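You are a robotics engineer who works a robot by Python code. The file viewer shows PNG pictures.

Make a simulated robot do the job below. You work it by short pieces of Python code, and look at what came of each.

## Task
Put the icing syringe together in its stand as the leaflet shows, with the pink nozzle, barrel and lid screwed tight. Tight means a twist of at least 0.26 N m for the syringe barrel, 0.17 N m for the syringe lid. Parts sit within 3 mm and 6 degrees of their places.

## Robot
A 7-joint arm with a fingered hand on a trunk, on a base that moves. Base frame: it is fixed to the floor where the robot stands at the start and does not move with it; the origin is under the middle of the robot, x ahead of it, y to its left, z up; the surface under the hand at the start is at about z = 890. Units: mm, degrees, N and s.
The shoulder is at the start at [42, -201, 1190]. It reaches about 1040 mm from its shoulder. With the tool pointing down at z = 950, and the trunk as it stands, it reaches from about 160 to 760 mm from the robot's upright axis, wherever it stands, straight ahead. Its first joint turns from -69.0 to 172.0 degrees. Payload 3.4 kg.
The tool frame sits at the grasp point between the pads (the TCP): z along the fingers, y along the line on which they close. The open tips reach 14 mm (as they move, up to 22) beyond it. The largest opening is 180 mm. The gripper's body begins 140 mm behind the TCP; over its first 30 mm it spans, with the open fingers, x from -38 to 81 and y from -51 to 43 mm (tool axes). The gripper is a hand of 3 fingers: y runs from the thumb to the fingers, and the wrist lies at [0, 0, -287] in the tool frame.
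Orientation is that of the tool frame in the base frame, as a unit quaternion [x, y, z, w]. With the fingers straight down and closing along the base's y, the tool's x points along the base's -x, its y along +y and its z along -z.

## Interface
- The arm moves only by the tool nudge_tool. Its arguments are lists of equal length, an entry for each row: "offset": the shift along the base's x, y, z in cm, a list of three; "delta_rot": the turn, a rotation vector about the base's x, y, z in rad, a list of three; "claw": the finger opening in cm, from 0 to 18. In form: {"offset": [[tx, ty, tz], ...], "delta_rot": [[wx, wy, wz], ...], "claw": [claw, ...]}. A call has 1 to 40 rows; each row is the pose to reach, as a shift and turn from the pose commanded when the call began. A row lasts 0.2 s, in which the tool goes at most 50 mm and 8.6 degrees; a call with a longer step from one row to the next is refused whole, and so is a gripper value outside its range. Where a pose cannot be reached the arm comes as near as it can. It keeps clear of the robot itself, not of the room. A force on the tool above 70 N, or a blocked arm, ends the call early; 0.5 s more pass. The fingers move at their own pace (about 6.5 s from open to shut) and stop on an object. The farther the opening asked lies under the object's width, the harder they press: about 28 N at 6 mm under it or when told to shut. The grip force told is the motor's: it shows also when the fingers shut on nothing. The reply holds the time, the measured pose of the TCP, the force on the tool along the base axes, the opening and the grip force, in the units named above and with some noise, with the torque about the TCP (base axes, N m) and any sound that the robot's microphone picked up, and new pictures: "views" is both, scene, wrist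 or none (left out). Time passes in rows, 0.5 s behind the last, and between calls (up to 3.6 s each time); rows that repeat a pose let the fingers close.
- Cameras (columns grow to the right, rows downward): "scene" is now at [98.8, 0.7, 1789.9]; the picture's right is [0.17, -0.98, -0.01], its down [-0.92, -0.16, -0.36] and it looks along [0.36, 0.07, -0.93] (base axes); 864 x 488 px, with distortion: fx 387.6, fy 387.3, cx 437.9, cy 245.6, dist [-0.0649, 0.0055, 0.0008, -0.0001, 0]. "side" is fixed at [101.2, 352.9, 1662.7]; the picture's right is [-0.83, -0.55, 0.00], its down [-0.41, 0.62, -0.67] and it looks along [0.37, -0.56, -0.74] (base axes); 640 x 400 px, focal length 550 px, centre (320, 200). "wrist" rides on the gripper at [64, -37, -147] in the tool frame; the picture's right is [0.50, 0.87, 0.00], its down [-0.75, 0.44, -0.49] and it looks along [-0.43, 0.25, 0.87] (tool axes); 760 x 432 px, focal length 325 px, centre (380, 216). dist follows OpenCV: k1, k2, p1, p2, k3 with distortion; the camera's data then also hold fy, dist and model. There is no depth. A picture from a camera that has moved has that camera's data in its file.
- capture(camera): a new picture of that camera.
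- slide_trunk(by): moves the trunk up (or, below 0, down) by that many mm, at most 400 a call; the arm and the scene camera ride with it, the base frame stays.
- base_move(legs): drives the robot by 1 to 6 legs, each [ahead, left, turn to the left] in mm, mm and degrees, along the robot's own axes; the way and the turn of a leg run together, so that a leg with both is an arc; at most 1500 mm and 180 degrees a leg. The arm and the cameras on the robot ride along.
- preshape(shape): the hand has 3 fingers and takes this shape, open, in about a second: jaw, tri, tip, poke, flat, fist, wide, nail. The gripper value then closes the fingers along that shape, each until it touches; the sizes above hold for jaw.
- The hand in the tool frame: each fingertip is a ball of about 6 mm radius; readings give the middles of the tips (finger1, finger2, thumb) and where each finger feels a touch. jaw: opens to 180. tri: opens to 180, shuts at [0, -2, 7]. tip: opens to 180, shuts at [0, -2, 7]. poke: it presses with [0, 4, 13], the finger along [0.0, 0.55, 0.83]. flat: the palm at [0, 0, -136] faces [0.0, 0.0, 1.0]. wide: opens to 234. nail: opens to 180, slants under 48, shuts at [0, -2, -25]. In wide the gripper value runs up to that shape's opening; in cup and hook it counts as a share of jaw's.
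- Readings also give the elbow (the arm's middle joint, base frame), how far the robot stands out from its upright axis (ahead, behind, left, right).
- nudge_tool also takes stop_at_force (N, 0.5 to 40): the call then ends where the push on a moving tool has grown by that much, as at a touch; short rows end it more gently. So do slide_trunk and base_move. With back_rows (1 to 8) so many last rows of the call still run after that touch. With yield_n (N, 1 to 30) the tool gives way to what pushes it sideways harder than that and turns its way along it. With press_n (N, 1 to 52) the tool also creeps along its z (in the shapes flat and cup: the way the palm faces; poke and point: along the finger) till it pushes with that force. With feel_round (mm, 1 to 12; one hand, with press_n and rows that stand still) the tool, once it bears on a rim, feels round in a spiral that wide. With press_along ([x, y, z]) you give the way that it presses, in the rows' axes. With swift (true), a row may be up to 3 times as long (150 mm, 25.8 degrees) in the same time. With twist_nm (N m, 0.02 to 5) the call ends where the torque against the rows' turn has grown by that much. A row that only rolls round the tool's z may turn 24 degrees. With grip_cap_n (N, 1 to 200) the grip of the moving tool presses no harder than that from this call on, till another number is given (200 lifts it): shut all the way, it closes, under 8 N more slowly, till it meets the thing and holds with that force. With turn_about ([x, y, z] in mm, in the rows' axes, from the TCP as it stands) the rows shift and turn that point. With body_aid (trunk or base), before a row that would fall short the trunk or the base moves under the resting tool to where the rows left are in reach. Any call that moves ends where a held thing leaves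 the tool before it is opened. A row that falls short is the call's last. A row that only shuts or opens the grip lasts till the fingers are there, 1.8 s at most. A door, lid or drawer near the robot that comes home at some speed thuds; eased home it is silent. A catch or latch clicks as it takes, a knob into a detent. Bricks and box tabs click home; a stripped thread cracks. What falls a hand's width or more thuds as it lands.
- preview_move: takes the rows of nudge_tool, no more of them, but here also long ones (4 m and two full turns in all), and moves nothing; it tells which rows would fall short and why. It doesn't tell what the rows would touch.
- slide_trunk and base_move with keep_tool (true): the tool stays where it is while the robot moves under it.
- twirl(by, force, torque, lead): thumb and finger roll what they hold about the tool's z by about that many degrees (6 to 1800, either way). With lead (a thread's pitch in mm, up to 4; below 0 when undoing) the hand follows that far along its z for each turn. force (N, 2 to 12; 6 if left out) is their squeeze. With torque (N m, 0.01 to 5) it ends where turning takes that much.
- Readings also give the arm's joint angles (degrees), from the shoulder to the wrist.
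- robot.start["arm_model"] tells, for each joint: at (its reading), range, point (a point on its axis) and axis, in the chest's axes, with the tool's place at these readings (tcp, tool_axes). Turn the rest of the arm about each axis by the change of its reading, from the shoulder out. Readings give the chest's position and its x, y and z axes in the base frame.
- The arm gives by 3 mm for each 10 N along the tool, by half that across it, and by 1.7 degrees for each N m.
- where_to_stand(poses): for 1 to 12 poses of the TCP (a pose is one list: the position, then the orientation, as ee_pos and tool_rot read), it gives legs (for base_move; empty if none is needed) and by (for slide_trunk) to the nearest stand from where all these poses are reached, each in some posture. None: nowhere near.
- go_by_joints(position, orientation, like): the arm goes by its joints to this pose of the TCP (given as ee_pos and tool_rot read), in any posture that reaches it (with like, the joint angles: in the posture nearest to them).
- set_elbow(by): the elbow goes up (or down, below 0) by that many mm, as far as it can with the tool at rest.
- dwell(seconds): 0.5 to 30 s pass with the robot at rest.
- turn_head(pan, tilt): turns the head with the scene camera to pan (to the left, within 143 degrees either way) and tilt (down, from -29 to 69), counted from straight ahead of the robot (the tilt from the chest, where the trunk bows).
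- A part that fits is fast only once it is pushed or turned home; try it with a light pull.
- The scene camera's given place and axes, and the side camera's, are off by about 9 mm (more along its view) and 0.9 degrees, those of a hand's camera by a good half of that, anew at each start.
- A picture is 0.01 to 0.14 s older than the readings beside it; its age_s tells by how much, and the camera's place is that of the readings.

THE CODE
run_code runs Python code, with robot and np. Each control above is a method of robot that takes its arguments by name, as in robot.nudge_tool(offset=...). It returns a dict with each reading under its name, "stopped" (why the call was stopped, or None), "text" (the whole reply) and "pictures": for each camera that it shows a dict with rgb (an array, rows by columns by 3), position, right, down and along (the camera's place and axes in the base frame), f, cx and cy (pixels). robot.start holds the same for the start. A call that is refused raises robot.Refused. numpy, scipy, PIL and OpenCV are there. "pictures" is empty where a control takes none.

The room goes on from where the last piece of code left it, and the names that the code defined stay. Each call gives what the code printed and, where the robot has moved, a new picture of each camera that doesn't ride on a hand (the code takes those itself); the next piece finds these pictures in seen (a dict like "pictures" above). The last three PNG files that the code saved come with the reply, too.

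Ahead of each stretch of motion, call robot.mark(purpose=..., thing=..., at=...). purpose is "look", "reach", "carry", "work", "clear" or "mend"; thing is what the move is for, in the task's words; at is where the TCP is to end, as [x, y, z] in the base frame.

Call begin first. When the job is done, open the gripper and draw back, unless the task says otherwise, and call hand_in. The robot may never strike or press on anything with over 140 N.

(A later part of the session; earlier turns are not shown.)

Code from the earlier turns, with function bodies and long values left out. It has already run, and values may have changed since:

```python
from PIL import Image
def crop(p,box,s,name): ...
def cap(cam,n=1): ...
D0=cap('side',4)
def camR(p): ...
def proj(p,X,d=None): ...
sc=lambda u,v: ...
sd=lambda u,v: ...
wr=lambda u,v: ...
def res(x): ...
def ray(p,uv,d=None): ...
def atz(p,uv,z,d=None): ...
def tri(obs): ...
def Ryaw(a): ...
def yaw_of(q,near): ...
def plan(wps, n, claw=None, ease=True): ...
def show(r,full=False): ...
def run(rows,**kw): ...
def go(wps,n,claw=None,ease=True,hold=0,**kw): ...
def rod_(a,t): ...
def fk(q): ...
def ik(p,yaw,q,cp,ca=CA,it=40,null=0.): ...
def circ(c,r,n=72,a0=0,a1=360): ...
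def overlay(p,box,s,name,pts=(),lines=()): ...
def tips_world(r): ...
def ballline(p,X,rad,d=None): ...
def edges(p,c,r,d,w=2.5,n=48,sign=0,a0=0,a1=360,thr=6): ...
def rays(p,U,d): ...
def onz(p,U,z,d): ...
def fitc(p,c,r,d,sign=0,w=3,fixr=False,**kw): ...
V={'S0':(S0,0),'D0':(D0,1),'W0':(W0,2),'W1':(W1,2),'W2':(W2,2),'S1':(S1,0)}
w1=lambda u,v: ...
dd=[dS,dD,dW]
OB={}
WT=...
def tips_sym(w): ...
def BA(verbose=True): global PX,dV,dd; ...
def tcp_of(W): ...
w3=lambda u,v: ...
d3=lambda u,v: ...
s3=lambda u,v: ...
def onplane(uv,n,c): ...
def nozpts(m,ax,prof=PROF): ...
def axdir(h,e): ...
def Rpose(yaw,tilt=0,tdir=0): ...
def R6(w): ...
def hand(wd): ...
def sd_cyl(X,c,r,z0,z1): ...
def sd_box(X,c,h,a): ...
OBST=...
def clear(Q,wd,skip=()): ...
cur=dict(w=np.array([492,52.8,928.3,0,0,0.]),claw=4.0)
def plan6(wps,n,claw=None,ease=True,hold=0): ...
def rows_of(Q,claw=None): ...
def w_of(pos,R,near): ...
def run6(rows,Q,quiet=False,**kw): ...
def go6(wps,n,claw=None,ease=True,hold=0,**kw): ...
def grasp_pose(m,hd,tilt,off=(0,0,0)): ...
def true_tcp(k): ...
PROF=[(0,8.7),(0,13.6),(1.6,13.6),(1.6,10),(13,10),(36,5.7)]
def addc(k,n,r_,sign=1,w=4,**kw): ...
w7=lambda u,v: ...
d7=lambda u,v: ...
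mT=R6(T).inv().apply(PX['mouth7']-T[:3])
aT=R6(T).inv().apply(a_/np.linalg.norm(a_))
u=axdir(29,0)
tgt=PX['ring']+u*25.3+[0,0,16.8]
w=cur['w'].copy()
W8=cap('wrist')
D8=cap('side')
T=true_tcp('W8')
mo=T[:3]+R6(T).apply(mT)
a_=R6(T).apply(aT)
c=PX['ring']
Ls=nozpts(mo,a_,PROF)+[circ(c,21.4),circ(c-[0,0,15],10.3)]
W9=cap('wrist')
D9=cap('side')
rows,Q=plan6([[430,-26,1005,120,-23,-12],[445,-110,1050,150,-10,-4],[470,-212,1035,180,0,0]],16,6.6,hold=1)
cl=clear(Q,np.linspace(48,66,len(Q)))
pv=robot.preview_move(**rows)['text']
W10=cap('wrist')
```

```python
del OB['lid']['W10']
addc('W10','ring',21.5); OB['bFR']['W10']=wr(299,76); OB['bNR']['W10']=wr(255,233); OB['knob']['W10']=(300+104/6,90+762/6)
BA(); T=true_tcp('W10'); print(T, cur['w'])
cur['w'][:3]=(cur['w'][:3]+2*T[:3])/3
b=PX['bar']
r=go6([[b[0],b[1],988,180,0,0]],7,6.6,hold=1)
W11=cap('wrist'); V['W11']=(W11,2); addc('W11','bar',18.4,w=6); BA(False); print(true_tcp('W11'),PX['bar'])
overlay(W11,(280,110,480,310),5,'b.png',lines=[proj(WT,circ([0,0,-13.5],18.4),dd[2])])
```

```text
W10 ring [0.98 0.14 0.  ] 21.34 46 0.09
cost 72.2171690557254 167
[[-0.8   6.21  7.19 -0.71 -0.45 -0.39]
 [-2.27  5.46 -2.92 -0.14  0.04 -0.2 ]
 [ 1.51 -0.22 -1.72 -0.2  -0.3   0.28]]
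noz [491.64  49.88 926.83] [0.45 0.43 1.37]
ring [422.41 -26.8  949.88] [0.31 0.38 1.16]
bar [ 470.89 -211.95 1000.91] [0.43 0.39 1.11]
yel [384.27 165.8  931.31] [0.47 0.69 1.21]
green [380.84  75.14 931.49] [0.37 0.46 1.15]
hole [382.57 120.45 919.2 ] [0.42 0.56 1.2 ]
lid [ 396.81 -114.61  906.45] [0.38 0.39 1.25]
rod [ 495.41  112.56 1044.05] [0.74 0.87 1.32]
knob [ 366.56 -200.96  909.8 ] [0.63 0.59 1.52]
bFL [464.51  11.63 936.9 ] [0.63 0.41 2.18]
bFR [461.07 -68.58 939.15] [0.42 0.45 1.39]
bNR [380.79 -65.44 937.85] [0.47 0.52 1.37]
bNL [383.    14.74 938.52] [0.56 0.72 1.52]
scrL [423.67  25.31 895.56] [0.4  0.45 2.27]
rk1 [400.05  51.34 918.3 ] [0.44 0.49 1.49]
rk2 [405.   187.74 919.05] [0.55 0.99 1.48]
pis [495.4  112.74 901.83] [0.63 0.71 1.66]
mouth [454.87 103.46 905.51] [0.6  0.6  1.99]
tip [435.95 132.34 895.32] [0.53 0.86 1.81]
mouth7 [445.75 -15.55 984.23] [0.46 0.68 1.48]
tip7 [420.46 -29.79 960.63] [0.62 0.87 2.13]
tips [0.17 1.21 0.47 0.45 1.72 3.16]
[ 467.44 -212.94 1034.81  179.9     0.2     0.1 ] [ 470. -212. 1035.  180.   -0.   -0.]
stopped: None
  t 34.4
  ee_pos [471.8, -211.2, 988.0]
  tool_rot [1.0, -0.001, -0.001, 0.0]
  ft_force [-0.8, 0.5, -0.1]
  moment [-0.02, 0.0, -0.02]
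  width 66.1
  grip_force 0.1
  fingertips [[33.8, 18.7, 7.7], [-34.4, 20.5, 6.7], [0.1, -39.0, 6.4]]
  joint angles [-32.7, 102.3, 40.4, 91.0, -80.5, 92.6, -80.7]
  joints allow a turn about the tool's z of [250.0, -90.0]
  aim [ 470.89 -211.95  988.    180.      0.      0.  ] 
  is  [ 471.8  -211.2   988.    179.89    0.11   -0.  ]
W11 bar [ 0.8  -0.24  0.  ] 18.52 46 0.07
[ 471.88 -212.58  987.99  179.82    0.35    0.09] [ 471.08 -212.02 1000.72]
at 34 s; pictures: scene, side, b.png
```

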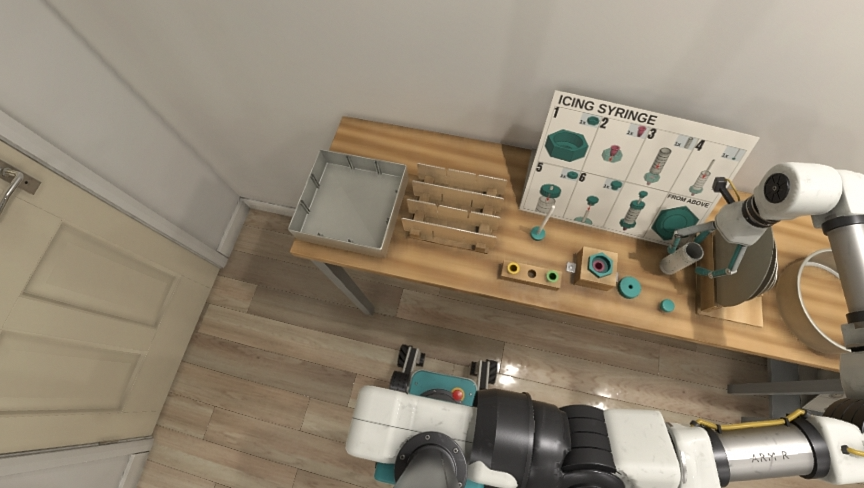

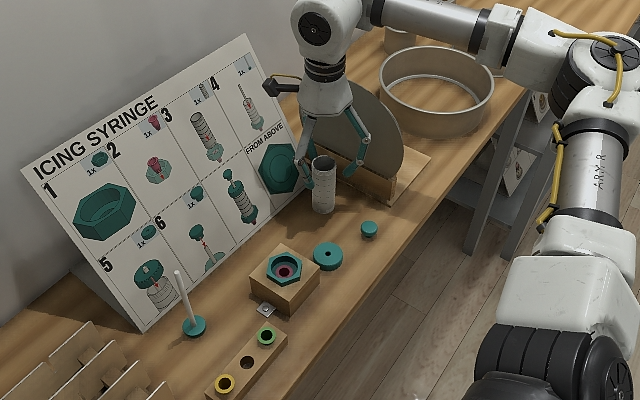

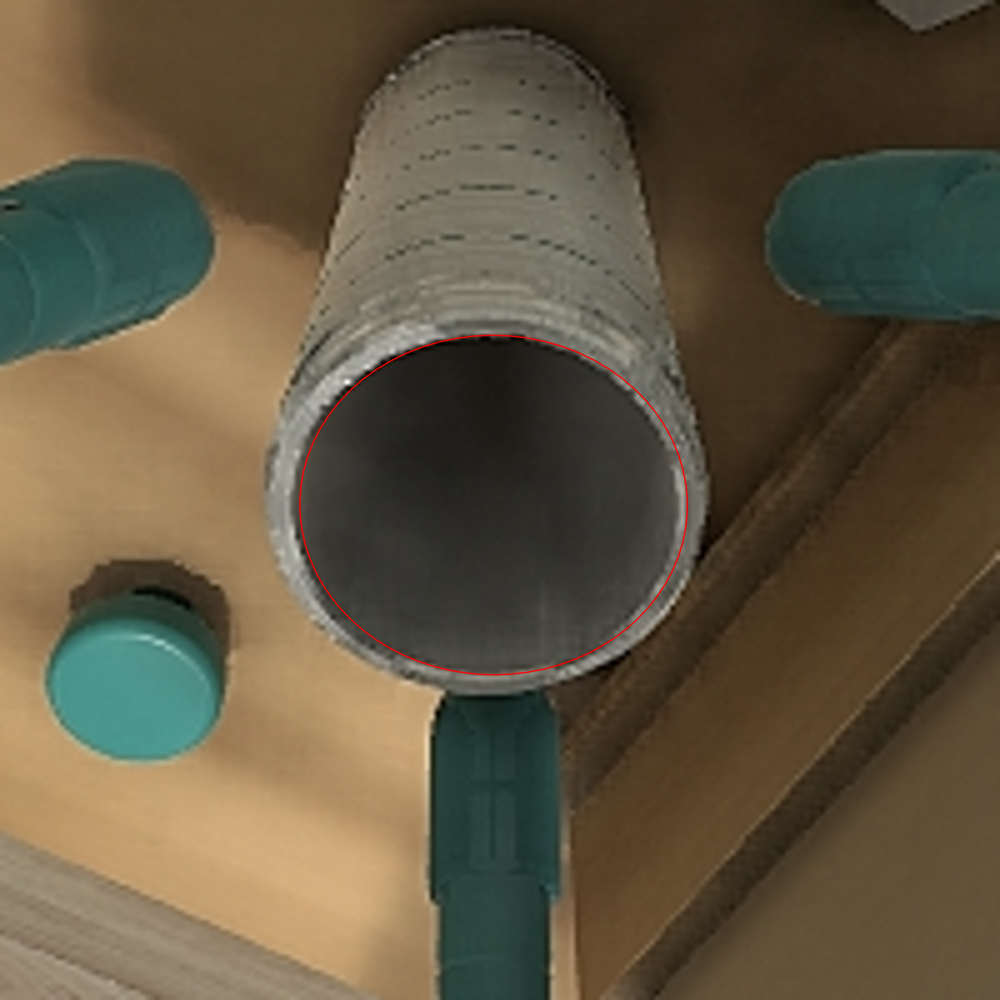

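```python
Q=np.array([cur['w']]*2)
r=run6(rows_of(Q,3.0),Q,grip_cap_n=25)
assert r['grip_force']>10 and 35<r['width']<46
c=PX['ring']
rows,Q=plan6([[469,-209,1035,182,0,0],[448,-130,1078,222,0,0],[c[0],c[1],1060,278,0,0]],18,3.0,hold=1)
cl=clear(Q,41,skip=['barrel']); print(cl); pv=robot.preview_move(**rows)['text']; print(pv)
assert cl['disc'][0]>12 and 'every row' in pv
robot.mark(purpose='carry',thing='syringe barrel',at=[422,-27,1040])
r=run6(rows,Q); del OBST['barrel']
W12=cap('wrist'); D12=cap('side'); S12=cap('scene'); V['W12']=(W12,2)
overlay(W12,(0,0,760,432),1.6,'a.png'); overlay(W12,(300,90,460,260),6,'b.png',lines=[proj(WT,circ([0,0,-13],18.4),dd[2]),proj(WT,circ([0,0,97],20.7),dd[2]),proj(W12,circ(c,21.4),dd[2])])
overlay(D12,(240,190,330,300),10,'c.png')
```

```text
stopped: None
  t 35.6
  ee_pos [471.9, -211.3, 988.1]
  tool_rot [1.0, -0.002, -0.001, 0.0]
  ft_force [-0.6, 0.3, 0.0]
  mean force [-0.15, 0.03, 0.03]
  moment [-0.01, 0.0, 0.01]
  width 40.0
  grip_force 24.9
  fingertips [[21.4, 12.7, 6.0], [-21.0, 13.6, 6.9], [-0.8, -22.2, 5.5]]
  touch [[18.0, 10.8, 6.6], [-18.5, 12.0, 6.9], [-0.4, -19.3, 5.0]]
  joint angles [-32.7, 102.3, 40.4, 91.0, -80.5, 92.6, -80.7]
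  joints allow a turn about the tool's z of [250.0, -90.0]
  aim [ 470.89 -211.95  988.    180.      0.      0.  ] 
  is  [ 471.9  -211.3   988.1   179.77    0.11   -0.  ]
{'disc': (28.1, 'body', 0)}
every row is in reach
fingertips at the last pose, as now bent (base frame): [[433.0, -4.0, 1053.0], [439.0, -45.0, 1052.0], [402.0, -29.0, 1054.0]]
Traceback (most recent call last):
  File "code27", line 10, in <module>
    r=run6(rows,Q); del OBST['barrel']
  File "code15", line 61, in run6
    r=robot.nudge_tool(**rows,**kw); log.append((Q,kw,r)); cur['claw']=rows['claw'][-1]; cur['r']=r
Refused: row 8 steps farther than a row can; nothing moved
at 36 s; pictures: scene, side
```

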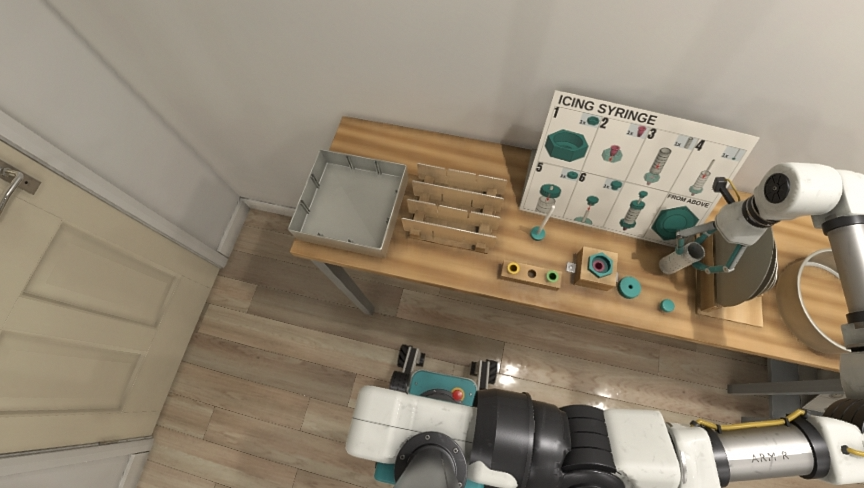

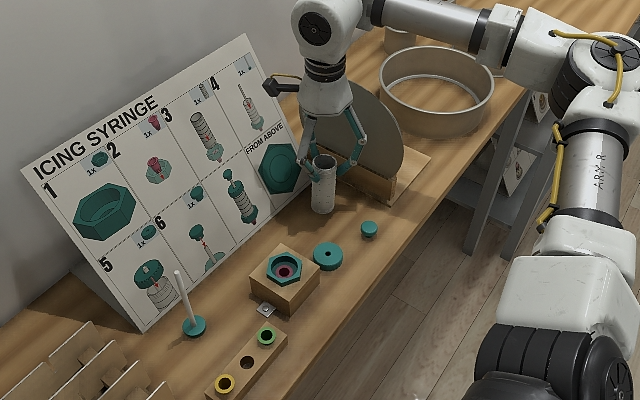

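```python
W11b=cap('wrist'); D11=cap('side')
def intool(W): 
    p=dict(WT); p['rgb']=W['rgb']; return p
for W in (W11,W11b):
    print('top',fitc(intool(W),[0,0,-13],18.5,dd[2],1,w=6)[:2],'bottom',fitc(intool(W),[0,0,97],20.6,dd[2],0,w=3,a0=-100,a1=40,fixr=True)[:2])
L=[proj(WT,circ([0,0,-13],18.4),dd[2]),proj(WT,circ([0,0,97],20.6),dd[2])]
Image.fromarray(np.hstack([overlay(W,(320,105,440,260),6,None,lines=L) for W in (W11,W11b)])).save('a.png')
Image.fromarray(np.hstack([overlay(D,(300,145,350,220),12,None) for D in (D0,D11)])).save('b.png')
```

```text
top (array([ -0.7 ,  -0.58, -13.  ]), np.float64(18.511336351220613)) bottom (array([ 0.32, -0.59, 97.  ]), 20.6)
top (array([ -0.67,   2.15, -13.  ]), np.float64(18.45536446011952)) bottom (array([ 0.04, -2.81, 97.  ]), 20.6)
at 36 s; pictures: a.png, b.png
```

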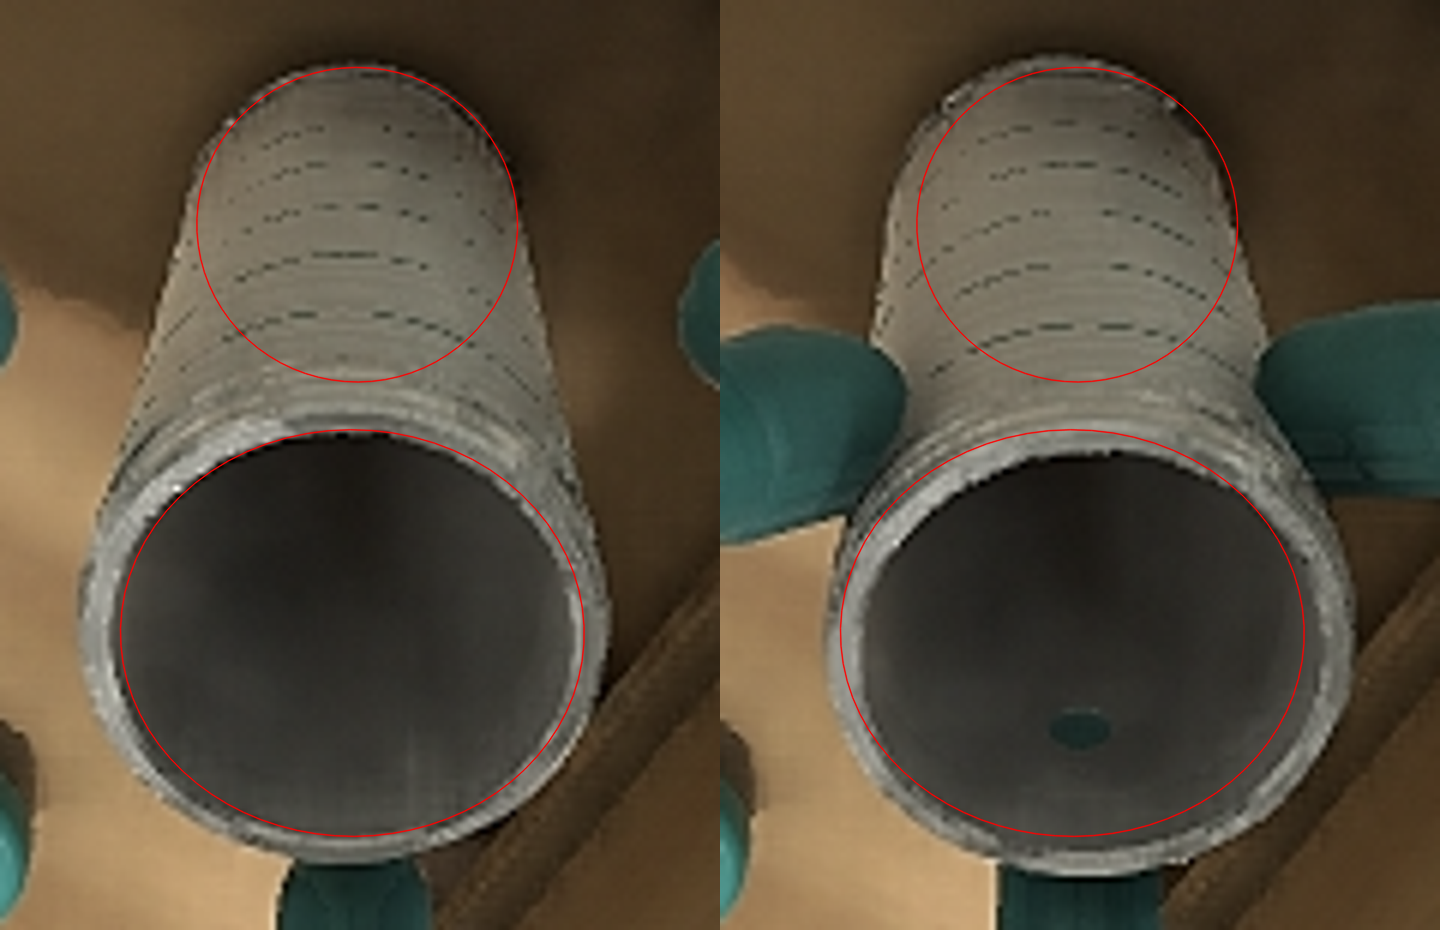

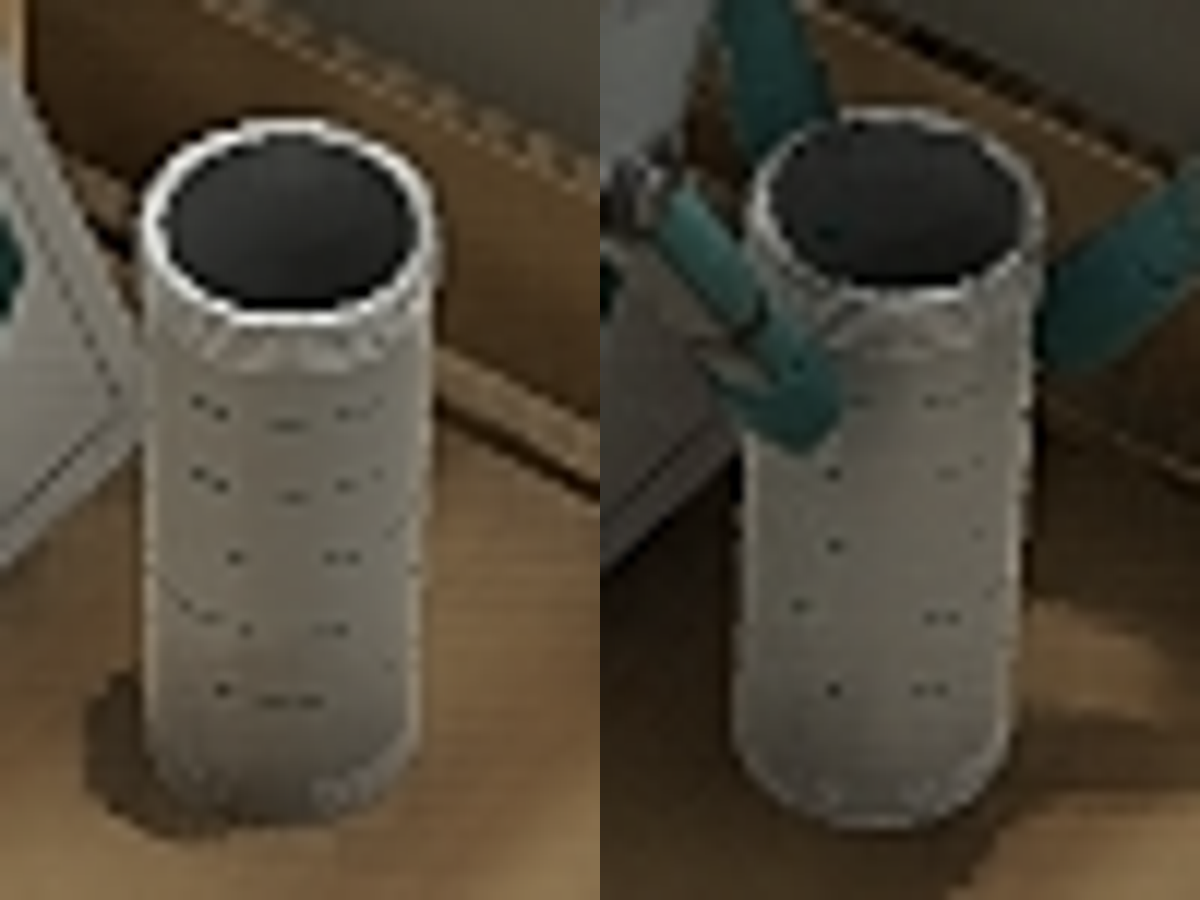

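```python
rows,Q=plan6([[469,-209,1035,184,0,0],[448,-130,1078,226,0,0],[c[0],c[1],1060,278,0,0]],20,3.0,hold=1)
print(np.abs(np.diff(Q[:,3])).max())
robot.mark(purpose='carry',thing='syringe barrel',at=[422,-27,1040])
r=run6(rows,Q,grip_cap_n=8); del OBST['barrel']
W12=cap('wrist'); D12=cap('side'); S12=cap('scene'); V['W12']=(W12,2)
print('top',fitc(intool(W12),[0,1,-13],18.5,dd[2],1,w=6)[:2],'bottom',fitc(intool(W12),[0,-1,97],20.6,dd[2],0,w=3,a0=-100,a1=40,fixr=True)[:2])
overlay(W12,(0,0,760,432),1.6,'a.png'); overlay(W12,(300,90,460,260),6,'b.png',lines=[proj(WT,circ([0,0,-13],18.4),dd[2]),proj(WT,circ([0,0,97],20.7),dd[2]),proj(W12,circ(c,21.4),dd[2])])
overlay(D12,(240,190,330,300),10,'c.png')
```

```text
7.992078520539195
stopped: None
  t 40.4
  ee_pos [423.9, -25.3, 1061.2]
  tool_rot [0.657, 0.754, 0.0, -0.001]
  ft_force [-0.2, 1.3, -0.4]
  moment [0.01, -0.03, -0.05]
  width 39.1
  grip_force 7.9
  fingertips [[21.0, 12.7, 6.3], [-22.5, 13.5, 7.3], [-0.8, -23.7, 6.8]]
  touch [[17.0, 11.6, 7.0], [-17.9, 11.5, 7.2], [0.1, -20.4, 6.5]]
  joint angles [-34.3, 112.8, 52.6, 111.0, -69.5, 94.2, -149.4]
  joints allow a turn about the tool's z of [340.0, -20.0]
  aim [ 422.49  -26.8  1060.    278.      0.      0.  ] 
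  is  [ 423.9   -25.3  1061.2   277.87    0.09   -0.08]
top (array([ -0.26,   0.62, -13.  ]), np.float64(18.3758265950846)) bottom (array([ 0.06, -0.42, 97.  ]), 20.6)
at 40 s; pictures: scene, side, a.png, b.png, c.png
```

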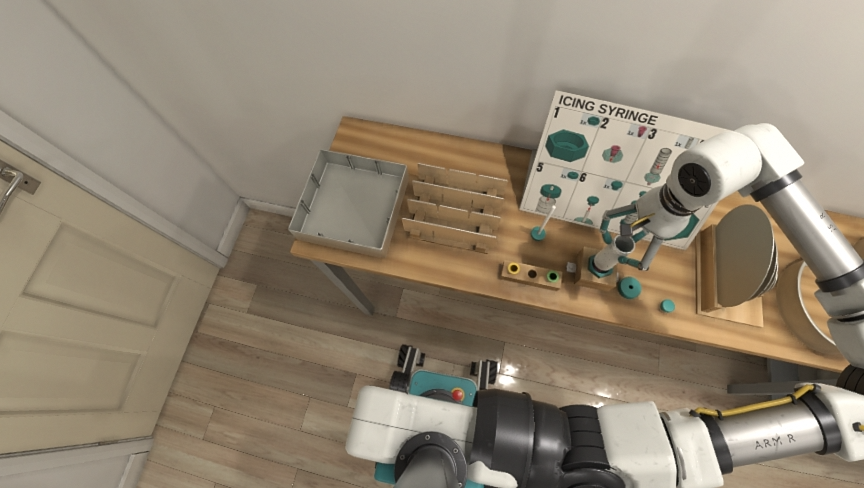

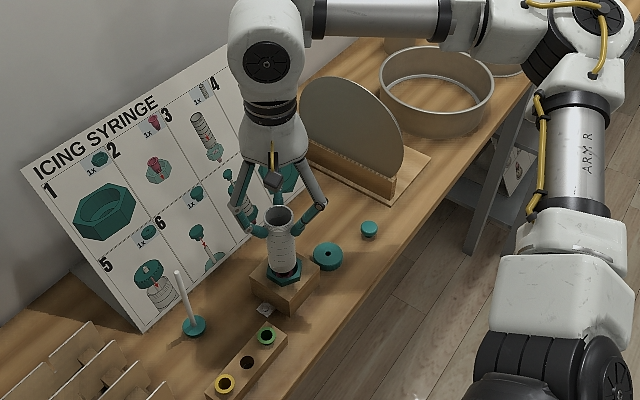

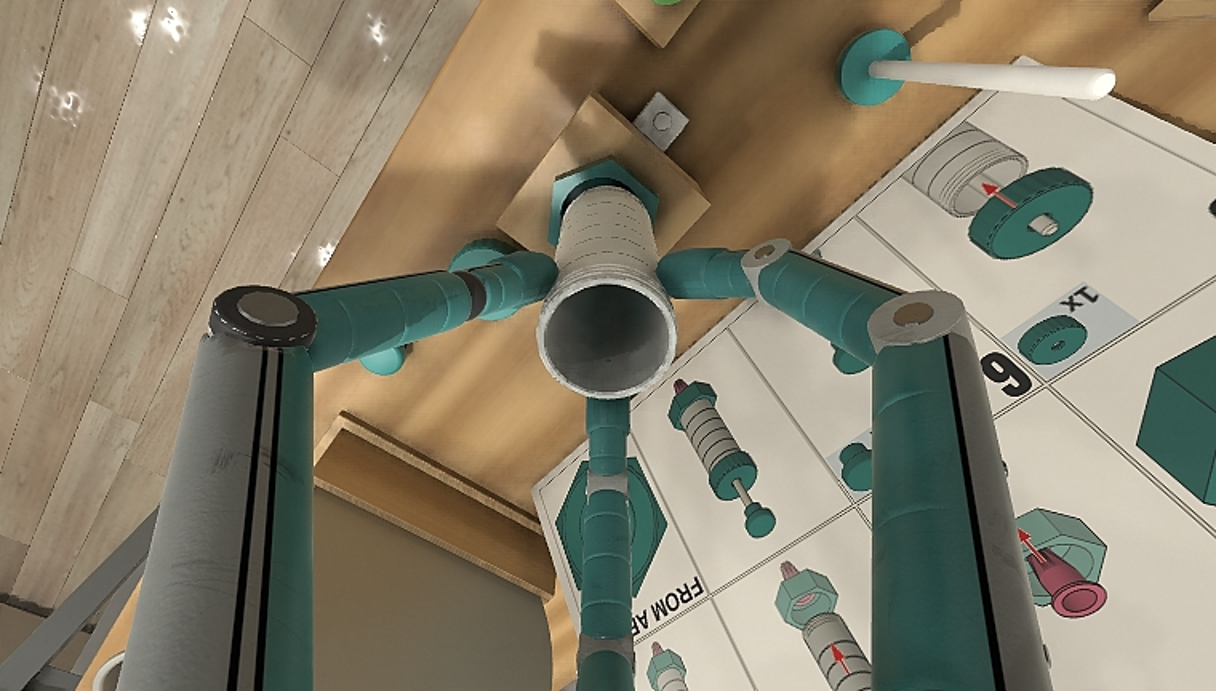

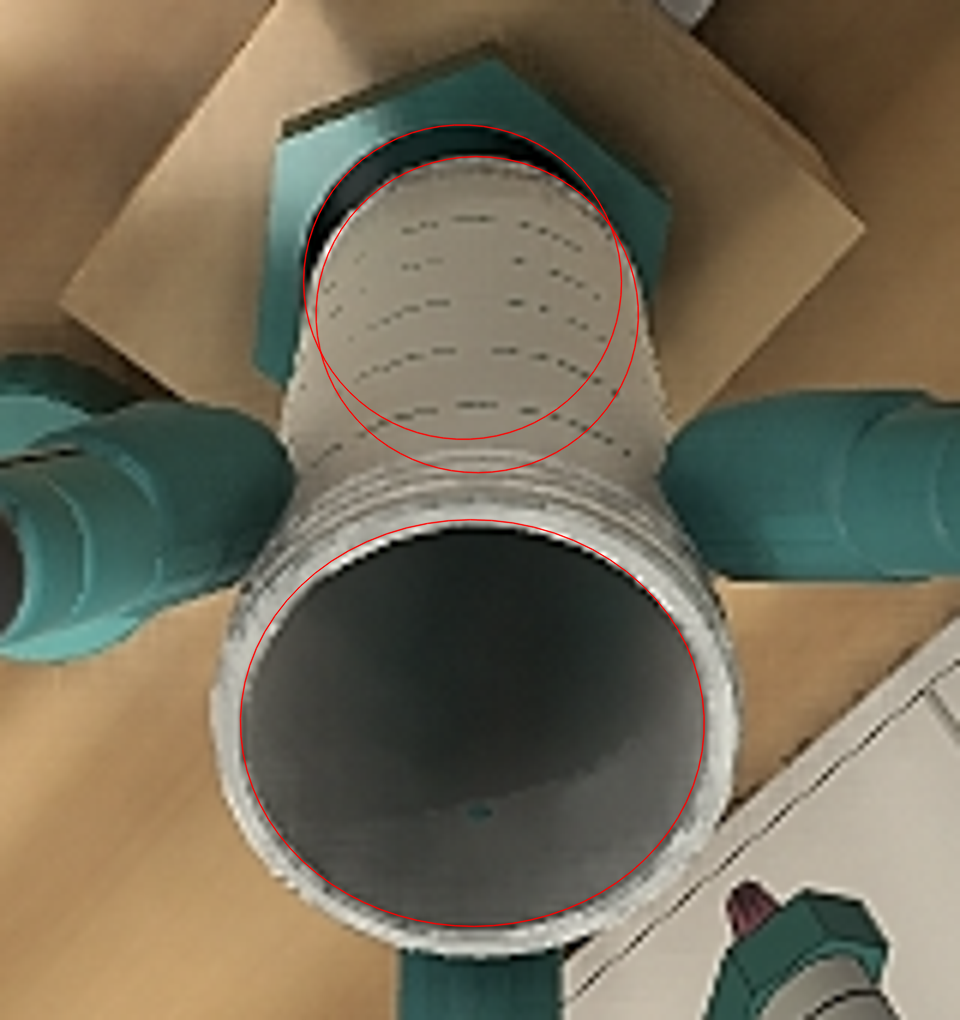

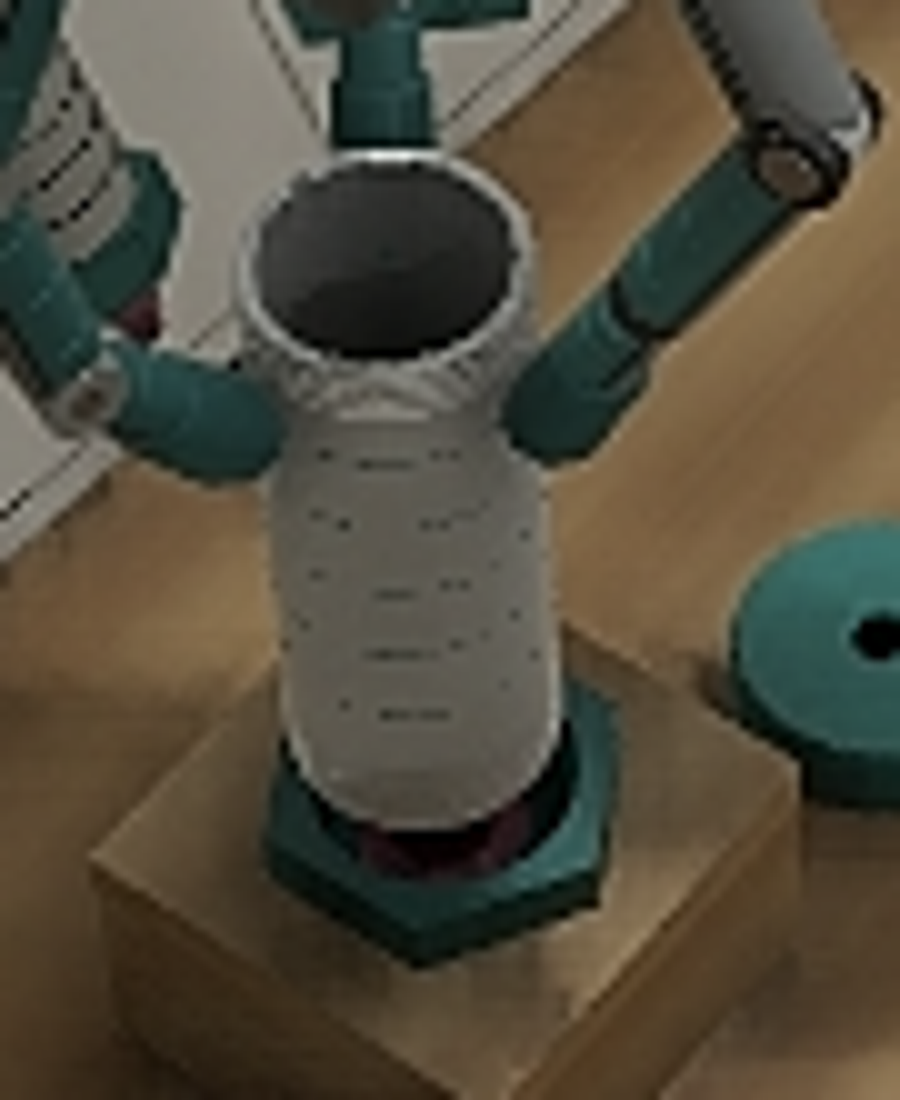

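```python
OB['bNR']['W12']=(300+58/6,90+303/6); OB['bFL']['W12']=(300+865/6,90+228/6); OB['bNL']['W12']=wr(591,96); OB['scrL']['W12']=wr(662,121)
addc('W12','pis',17.6,sign=0,w=3,a0=200,a1=360,fixr=True); addc('W12','ring',21.45,a0=70,a1=195,fixr=True)
BA(False); T=true_tcp('W12'); c=PX['ring']; print(T,c,tcp_of(W12))
bot=T[:3]+R6(T).apply([0.06,-0.42,97]); print('bottom',bot,'side view top',fitc(D12,T[:3]+[0,0,13],18.4,dV['D0'],1)[:2],'bottom',fitc(D12,bot,20.6,dV['D0'],-1,a0=50,a1=200,fixr=True)[:2])
off=bot[:2]-T[:2]
cur['w'][:3]=(cur['w'][:3]+2*T[:3])/3
w=np.r_[c[:2]-off,1036,278,0,0]
r=go6([np.r_[w[:2],1053,w[3:]],w],14,3.0,ease=False,stop_at_force=2.5)
W13=cap('wrist'); D13=cap('side')
print('top',fitc(intool(W13),[0,1,-13],18.5,dd[2],1,w=6)[:2])
overlay(W13,(300,90,460,260),6,'b.png',lines=[proj(WT,circ([0,0,-13],18.4),dd[2])])
overlay(D13,(240,190,330,300),10,'c.png')
```

```text
W12 pis [-0.5  -0.25  0.  ] 17.6 48 0.13
W12 ring [-0.35 -0.57  0.  ] 21.45 48 0.09
[ 424.35  -25.63 1060.78  277.82   -0.06   -0.07] [422.44 -26.93 950.  ] [ 424.15  -25.85 1060.82]
bottom [424.03 -25.5  963.78] side view top (array([ 425.03,  -25.47, 1073.78]), np.float64(18.572775184741353)) bottom (array([424.46, -25.34, 963.78]), 20.6)
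stopped: stopped in row 14: the force on the tool changed by as much as was asked; the commanded pose now lies on the row's line, as far along as the tool got
  t 43.8
  ee_pos [422.2, -27.2, 1039.9]
  tool_rot [0.657, 0.754, 0.0, -0.001]
  ft_force [-0.6, -0.3, -0.3]
  moment [0.0, 0.03, 0.02]
  width 39.1
  grip_force 8.3
  fingertips [[21.0, 12.7, 6.3], [-22.5, 13.5, 7.3], [-0.8, -23.7, 6.8]]
  touch [[16.8, 12.3, 8.0], [-17.7, 11.9, 7.4], [-0.6, -19.4, 7.2]]
  joint angles [-35.3, 111.8, 51.1, 112.3, -71.2, 92.1, -149.3]
  joints allow a turn about the tool's z of [340.0, -20.0]
  stopped in row 14 the force on the tool changed by as much as was asked; the commanded pose now lies on the row's line, as far along as the tool got
  aim [ 422.76  -27.06 1036.    278.      0.      0.  ] 
  is  [ 422.2   -27.2  1039.9   277.87    0.09   -0.08]
top (array([ -0.89,   0.71, -13.  ]), np.float64(18.713180056908474))
at 44 s; pictures: scene, side, b.png, c.png
```

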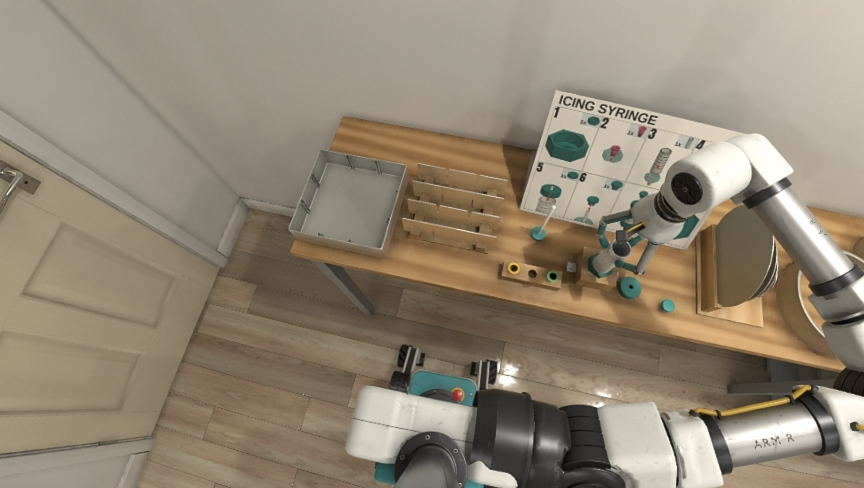

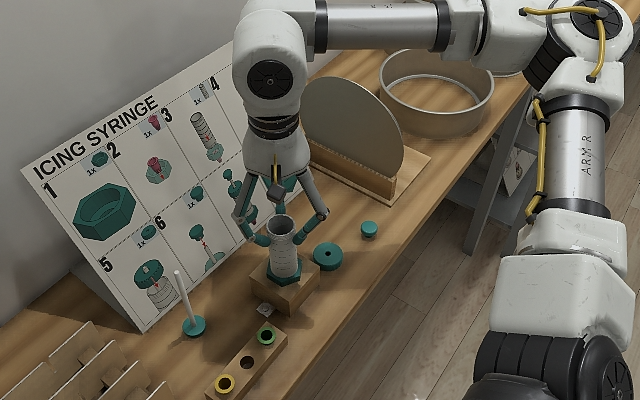

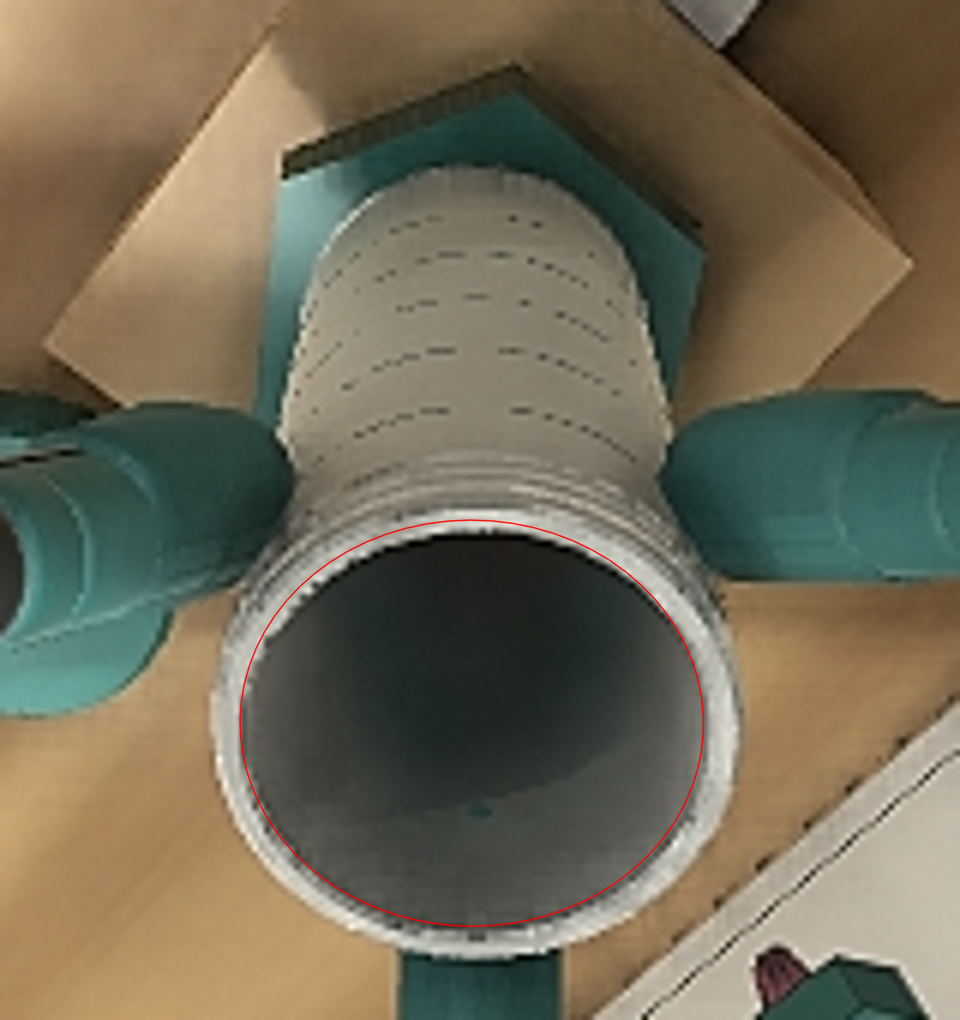

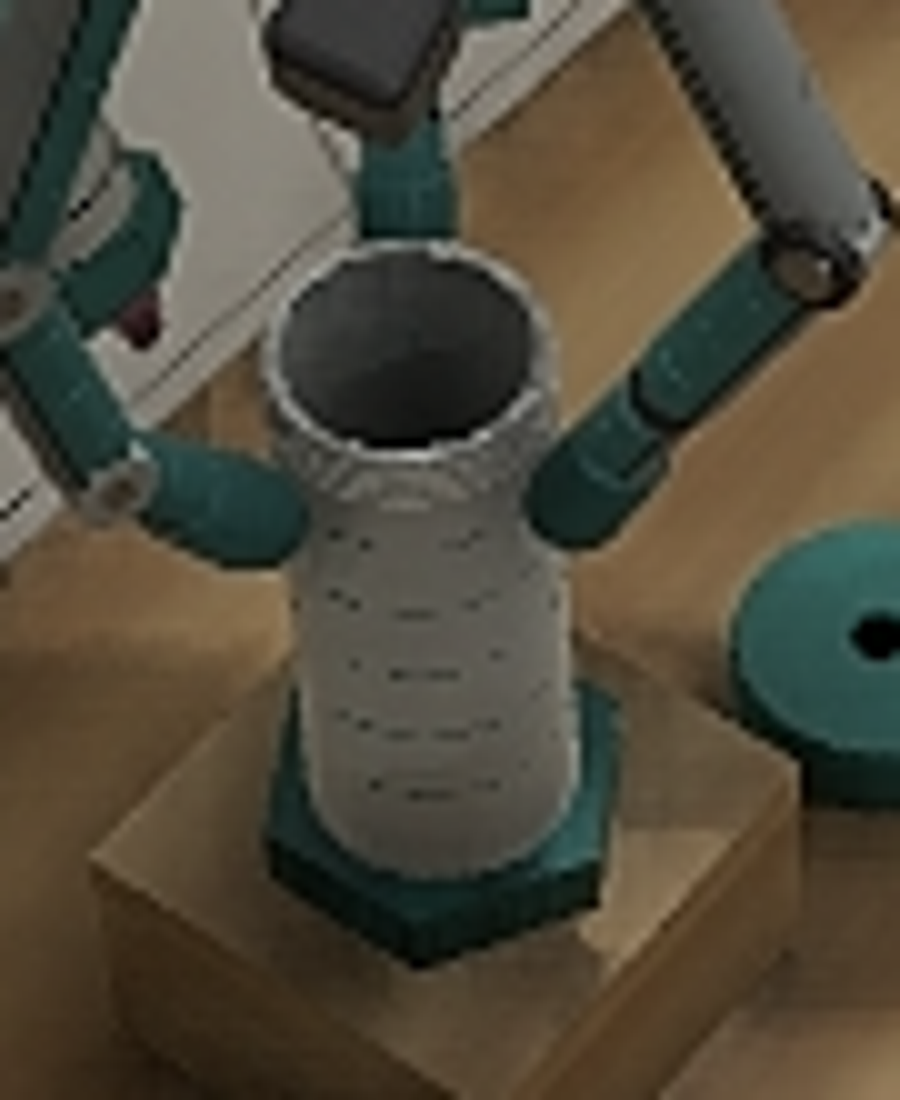

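```python
def screw(total,step,claw,**kw):
    n=int(np.ceil(abs(total)/step))+1; v=np.ones(n); v[0]=v[-1]=.5; a=np.cumsum(v)/v.sum()*total
    Q=np.array([cur['w']+[0,0,0,-x,0,0] for x in a]); return run6(rows_of(Q,claw),Q,**kw)
robot.mark(purpose='work',thing='syringe barrel',at=[422,-27,1035])
r=screw(310,12,3.0,press_n=4,twist_nm=0.16,grip_cap_n=10)
W14=cap('wrist'); D14=cap('side')
print('top',fitc(intool(W14),[0,1,-13],18.5,dd[2],1,w=6)[:2], fitc(D14,[c[0],c[1],1050],18.4,dV['D0'],1)[:2],fitc(D13,[c[0],c[1],1050],18.4,dV['D0'],1)[:2])
overlay(W14,(300,90,460,260),6,'b.png',lines=[proj(WT,circ([0,0,-13],18.4),dd[2])])
overlay(D14,(240,190,330,300),10,'c.png')
```

```text
stopped: None
  t 49.8
  ee_pos [422.5, -26.2, 1036.3]
  tool_rot [0.278, 0.961, 0.001, -0.003]
  ft_force [-1.1, -1.0, 3.7]
  moment [-0.03, -0.01, 0.04]
  width 39.2
  grip_force 10.0
  fingertips [[21.0, 12.7, 6.3], [-21.5, 13.0, 6.3], [-0.8, -23.7, 6.8]]
  touch [[18.5, 9.4, 6.9], [-17.1, 11.0, 6.6], [-0.2, -20.8, 6.9]]
  joint angles [-7.7, 136.3, 5.0, 114.4, -49.8, 64.9, 144.8]
  joints allow a turn about the tool's z of [30.0, -330.0]
  aim [ 422.2   -27.2  1039.9   -32.13    0.09   -0.08] 
  is  [ 422.5   -26.2  1036.3   -32.27    0.3    -0.21]
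top (array([  0.05,  -0.17, -13.  ]), np.float64(18.52595909651188)) (array([ 421.67,  -26.57, 1050.  ]), np.float64(18.210438925565235)) (array([ 425.32,  -29.37, 1050.  ]), np.float64(18.504038245612538))
at 50 s; pictures: scene, side, b.png, c.png
```

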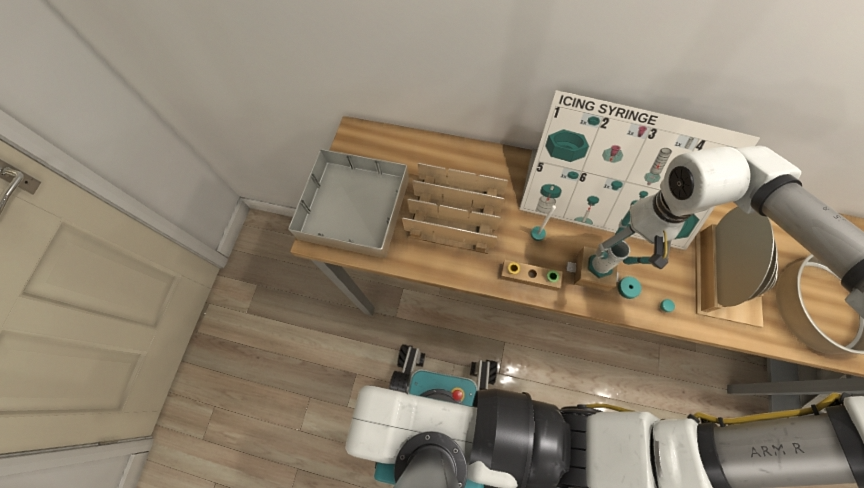

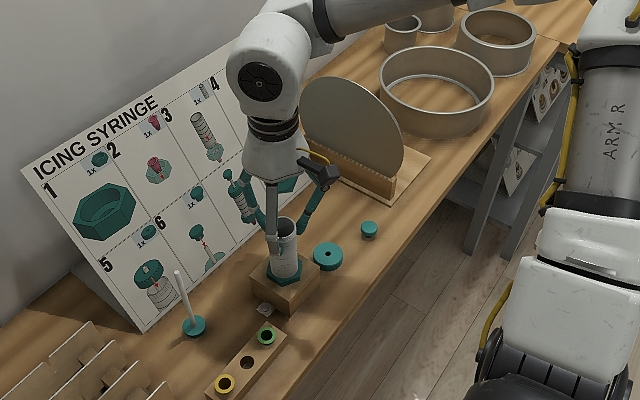

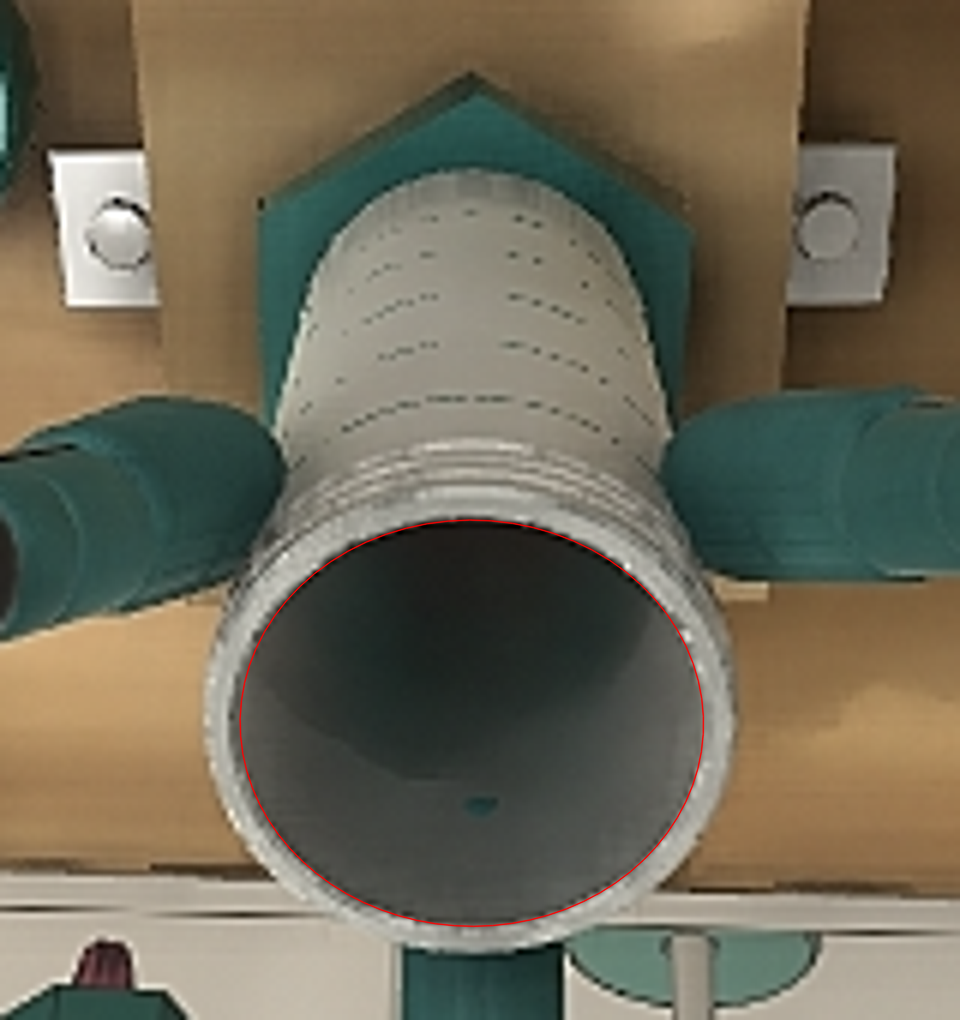

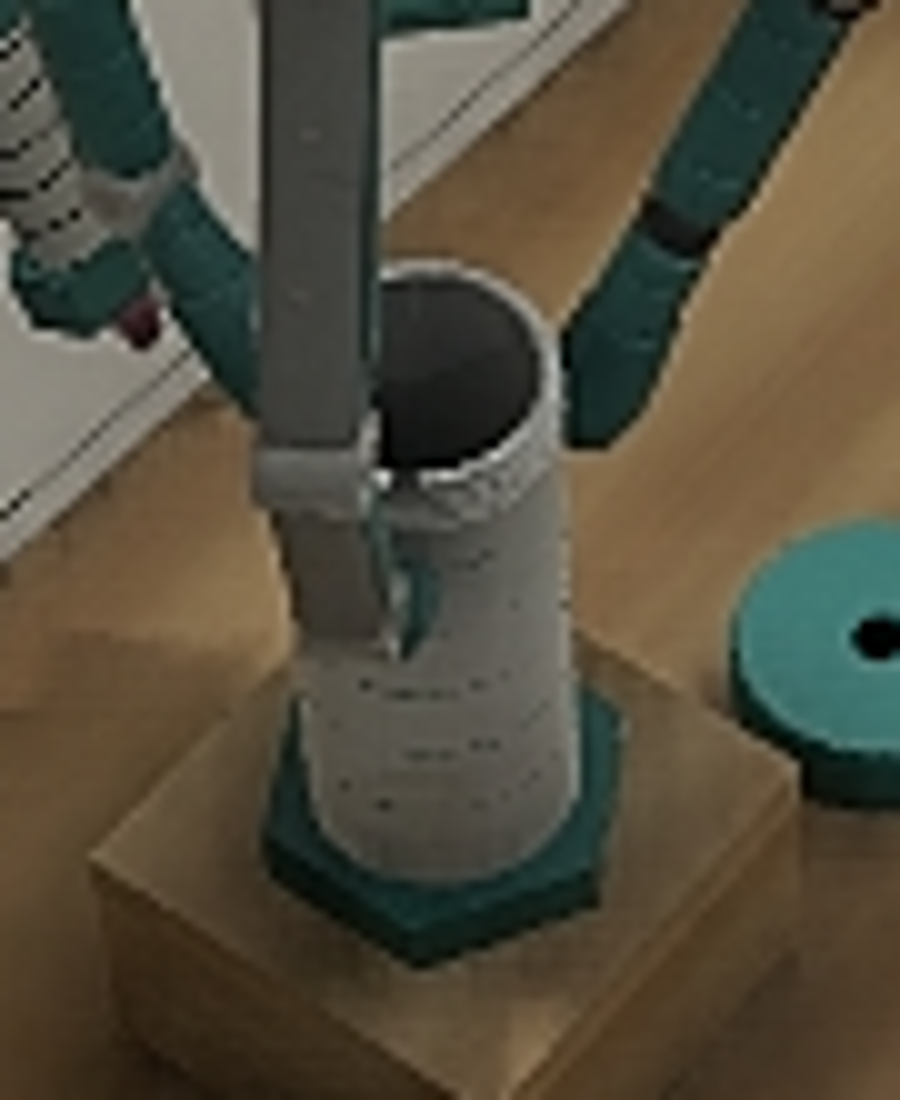

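```python
def rewind(total,wopen,wshut,**kw):
    n=int(np.ceil(total/22))+1; v=np.ones(n); v[0]=v[-1]=.5; a=np.r_[0,np.cumsum(v)/v.sum()*total,total,total]
    Q=np.array([cur['w']+[0,0,0,x,0,0] for x in a]); return run6(rows_of(Q,[wopen]*(len(Q)-1)+[wshut]),Q,**kw)
r=rewind(280,5.6,3.0,grip_cap_n=12)
assert r['stopped'] is None and r['grip_force']>6
r=screw(290,8,3.0,press_n=4,twist_nm=0.16)
W15=cap('wrist'); D15=cap('side')
print('top',fitc(intool(W15),[0,1,-13],18.5,dd[2],1,w=6)[:2], fitc(D15,[c[0],c[1],1046],18.4,dV['D0'],1)[:2])
overlay(W15,(300,90,460,260),6,'b.png',lines=[proj(WT,circ([0,0,-13],18.4),dd[2])])
overlay(D15,(240,190,330,300),10,'c.png')
```

```text
stopped: None
  t 56.0
  ee_pos [424.1, -27.0, 1034.2]
  tool_rot [0.83, 0.558, -0.005, -0.001]
  ft_force [-0.8, 0.7, -0.1]
  mean force [-0.06, 0.09, 0.01]
  moment [0.03, -0.02, -0.04]
  width 41.2
  grip_force 11.9
  fingertips [[19.7, 12.2, 6.4], [-22.0, 13.0, 5.7], [0.4, -24.0, 5.8]]
  touch [[17.0, 9.9, 5.6], [-19.3, 9.8, 6.1], [-0.6, -20.4, 5.1]]
  joint angles [-29.1, 114.5, 42.0, 112.4, -69.1, 88.2, -120.5]
  joints allow a turn about the tool's z of [310.0, -50.0]
  aim [ 422.5   -26.2  1036.3   247.73    0.3    -0.21] 
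  is  [ 424.1   -27.   1034.2   247.83    0.54    0.22]
stopped: None
  t 64.2
  ee_pos [422.7, -28.4, 1030.0]
  tool_rot [0.357, 0.934, 0.001, -0.002]
  ft_force [-1.7, 1.6, 4.5]
  moment [0.01, 0.05, 0.02]
  width 41.7
  grip_force 11.7
  fingertips [[21.0, 10.6, 6.3], [-21.1, 12.4, 5.8], [0.3, -25.0, 5.6]]
  touch [[16.9, 8.9, 6.3], [-18.7, 9.1, 5.8], [0.1, -21.2, 6.1]]
  joint angles [-6.2, 147.2, -4.9, 116.3, -38.9, 55.5, 144.6]
  joints allow a turn about the tool's z of [20.0, -340.0]
  aim [ 422.5   -26.2  1036.3   -42.27    0.3    -0.21] 
  is  [ 422.7   -28.4  1030.    -41.84    0.17   -0.19]
top (array([ -2.34,  -0.24, -13.  ]), np.float64(18.87955165511781)) (array([ 423.69,  -28.36, 1046.  ]), np.float64(18.359269018273515))
at 64 s; pictures: scene, side, b.png, c.png
```

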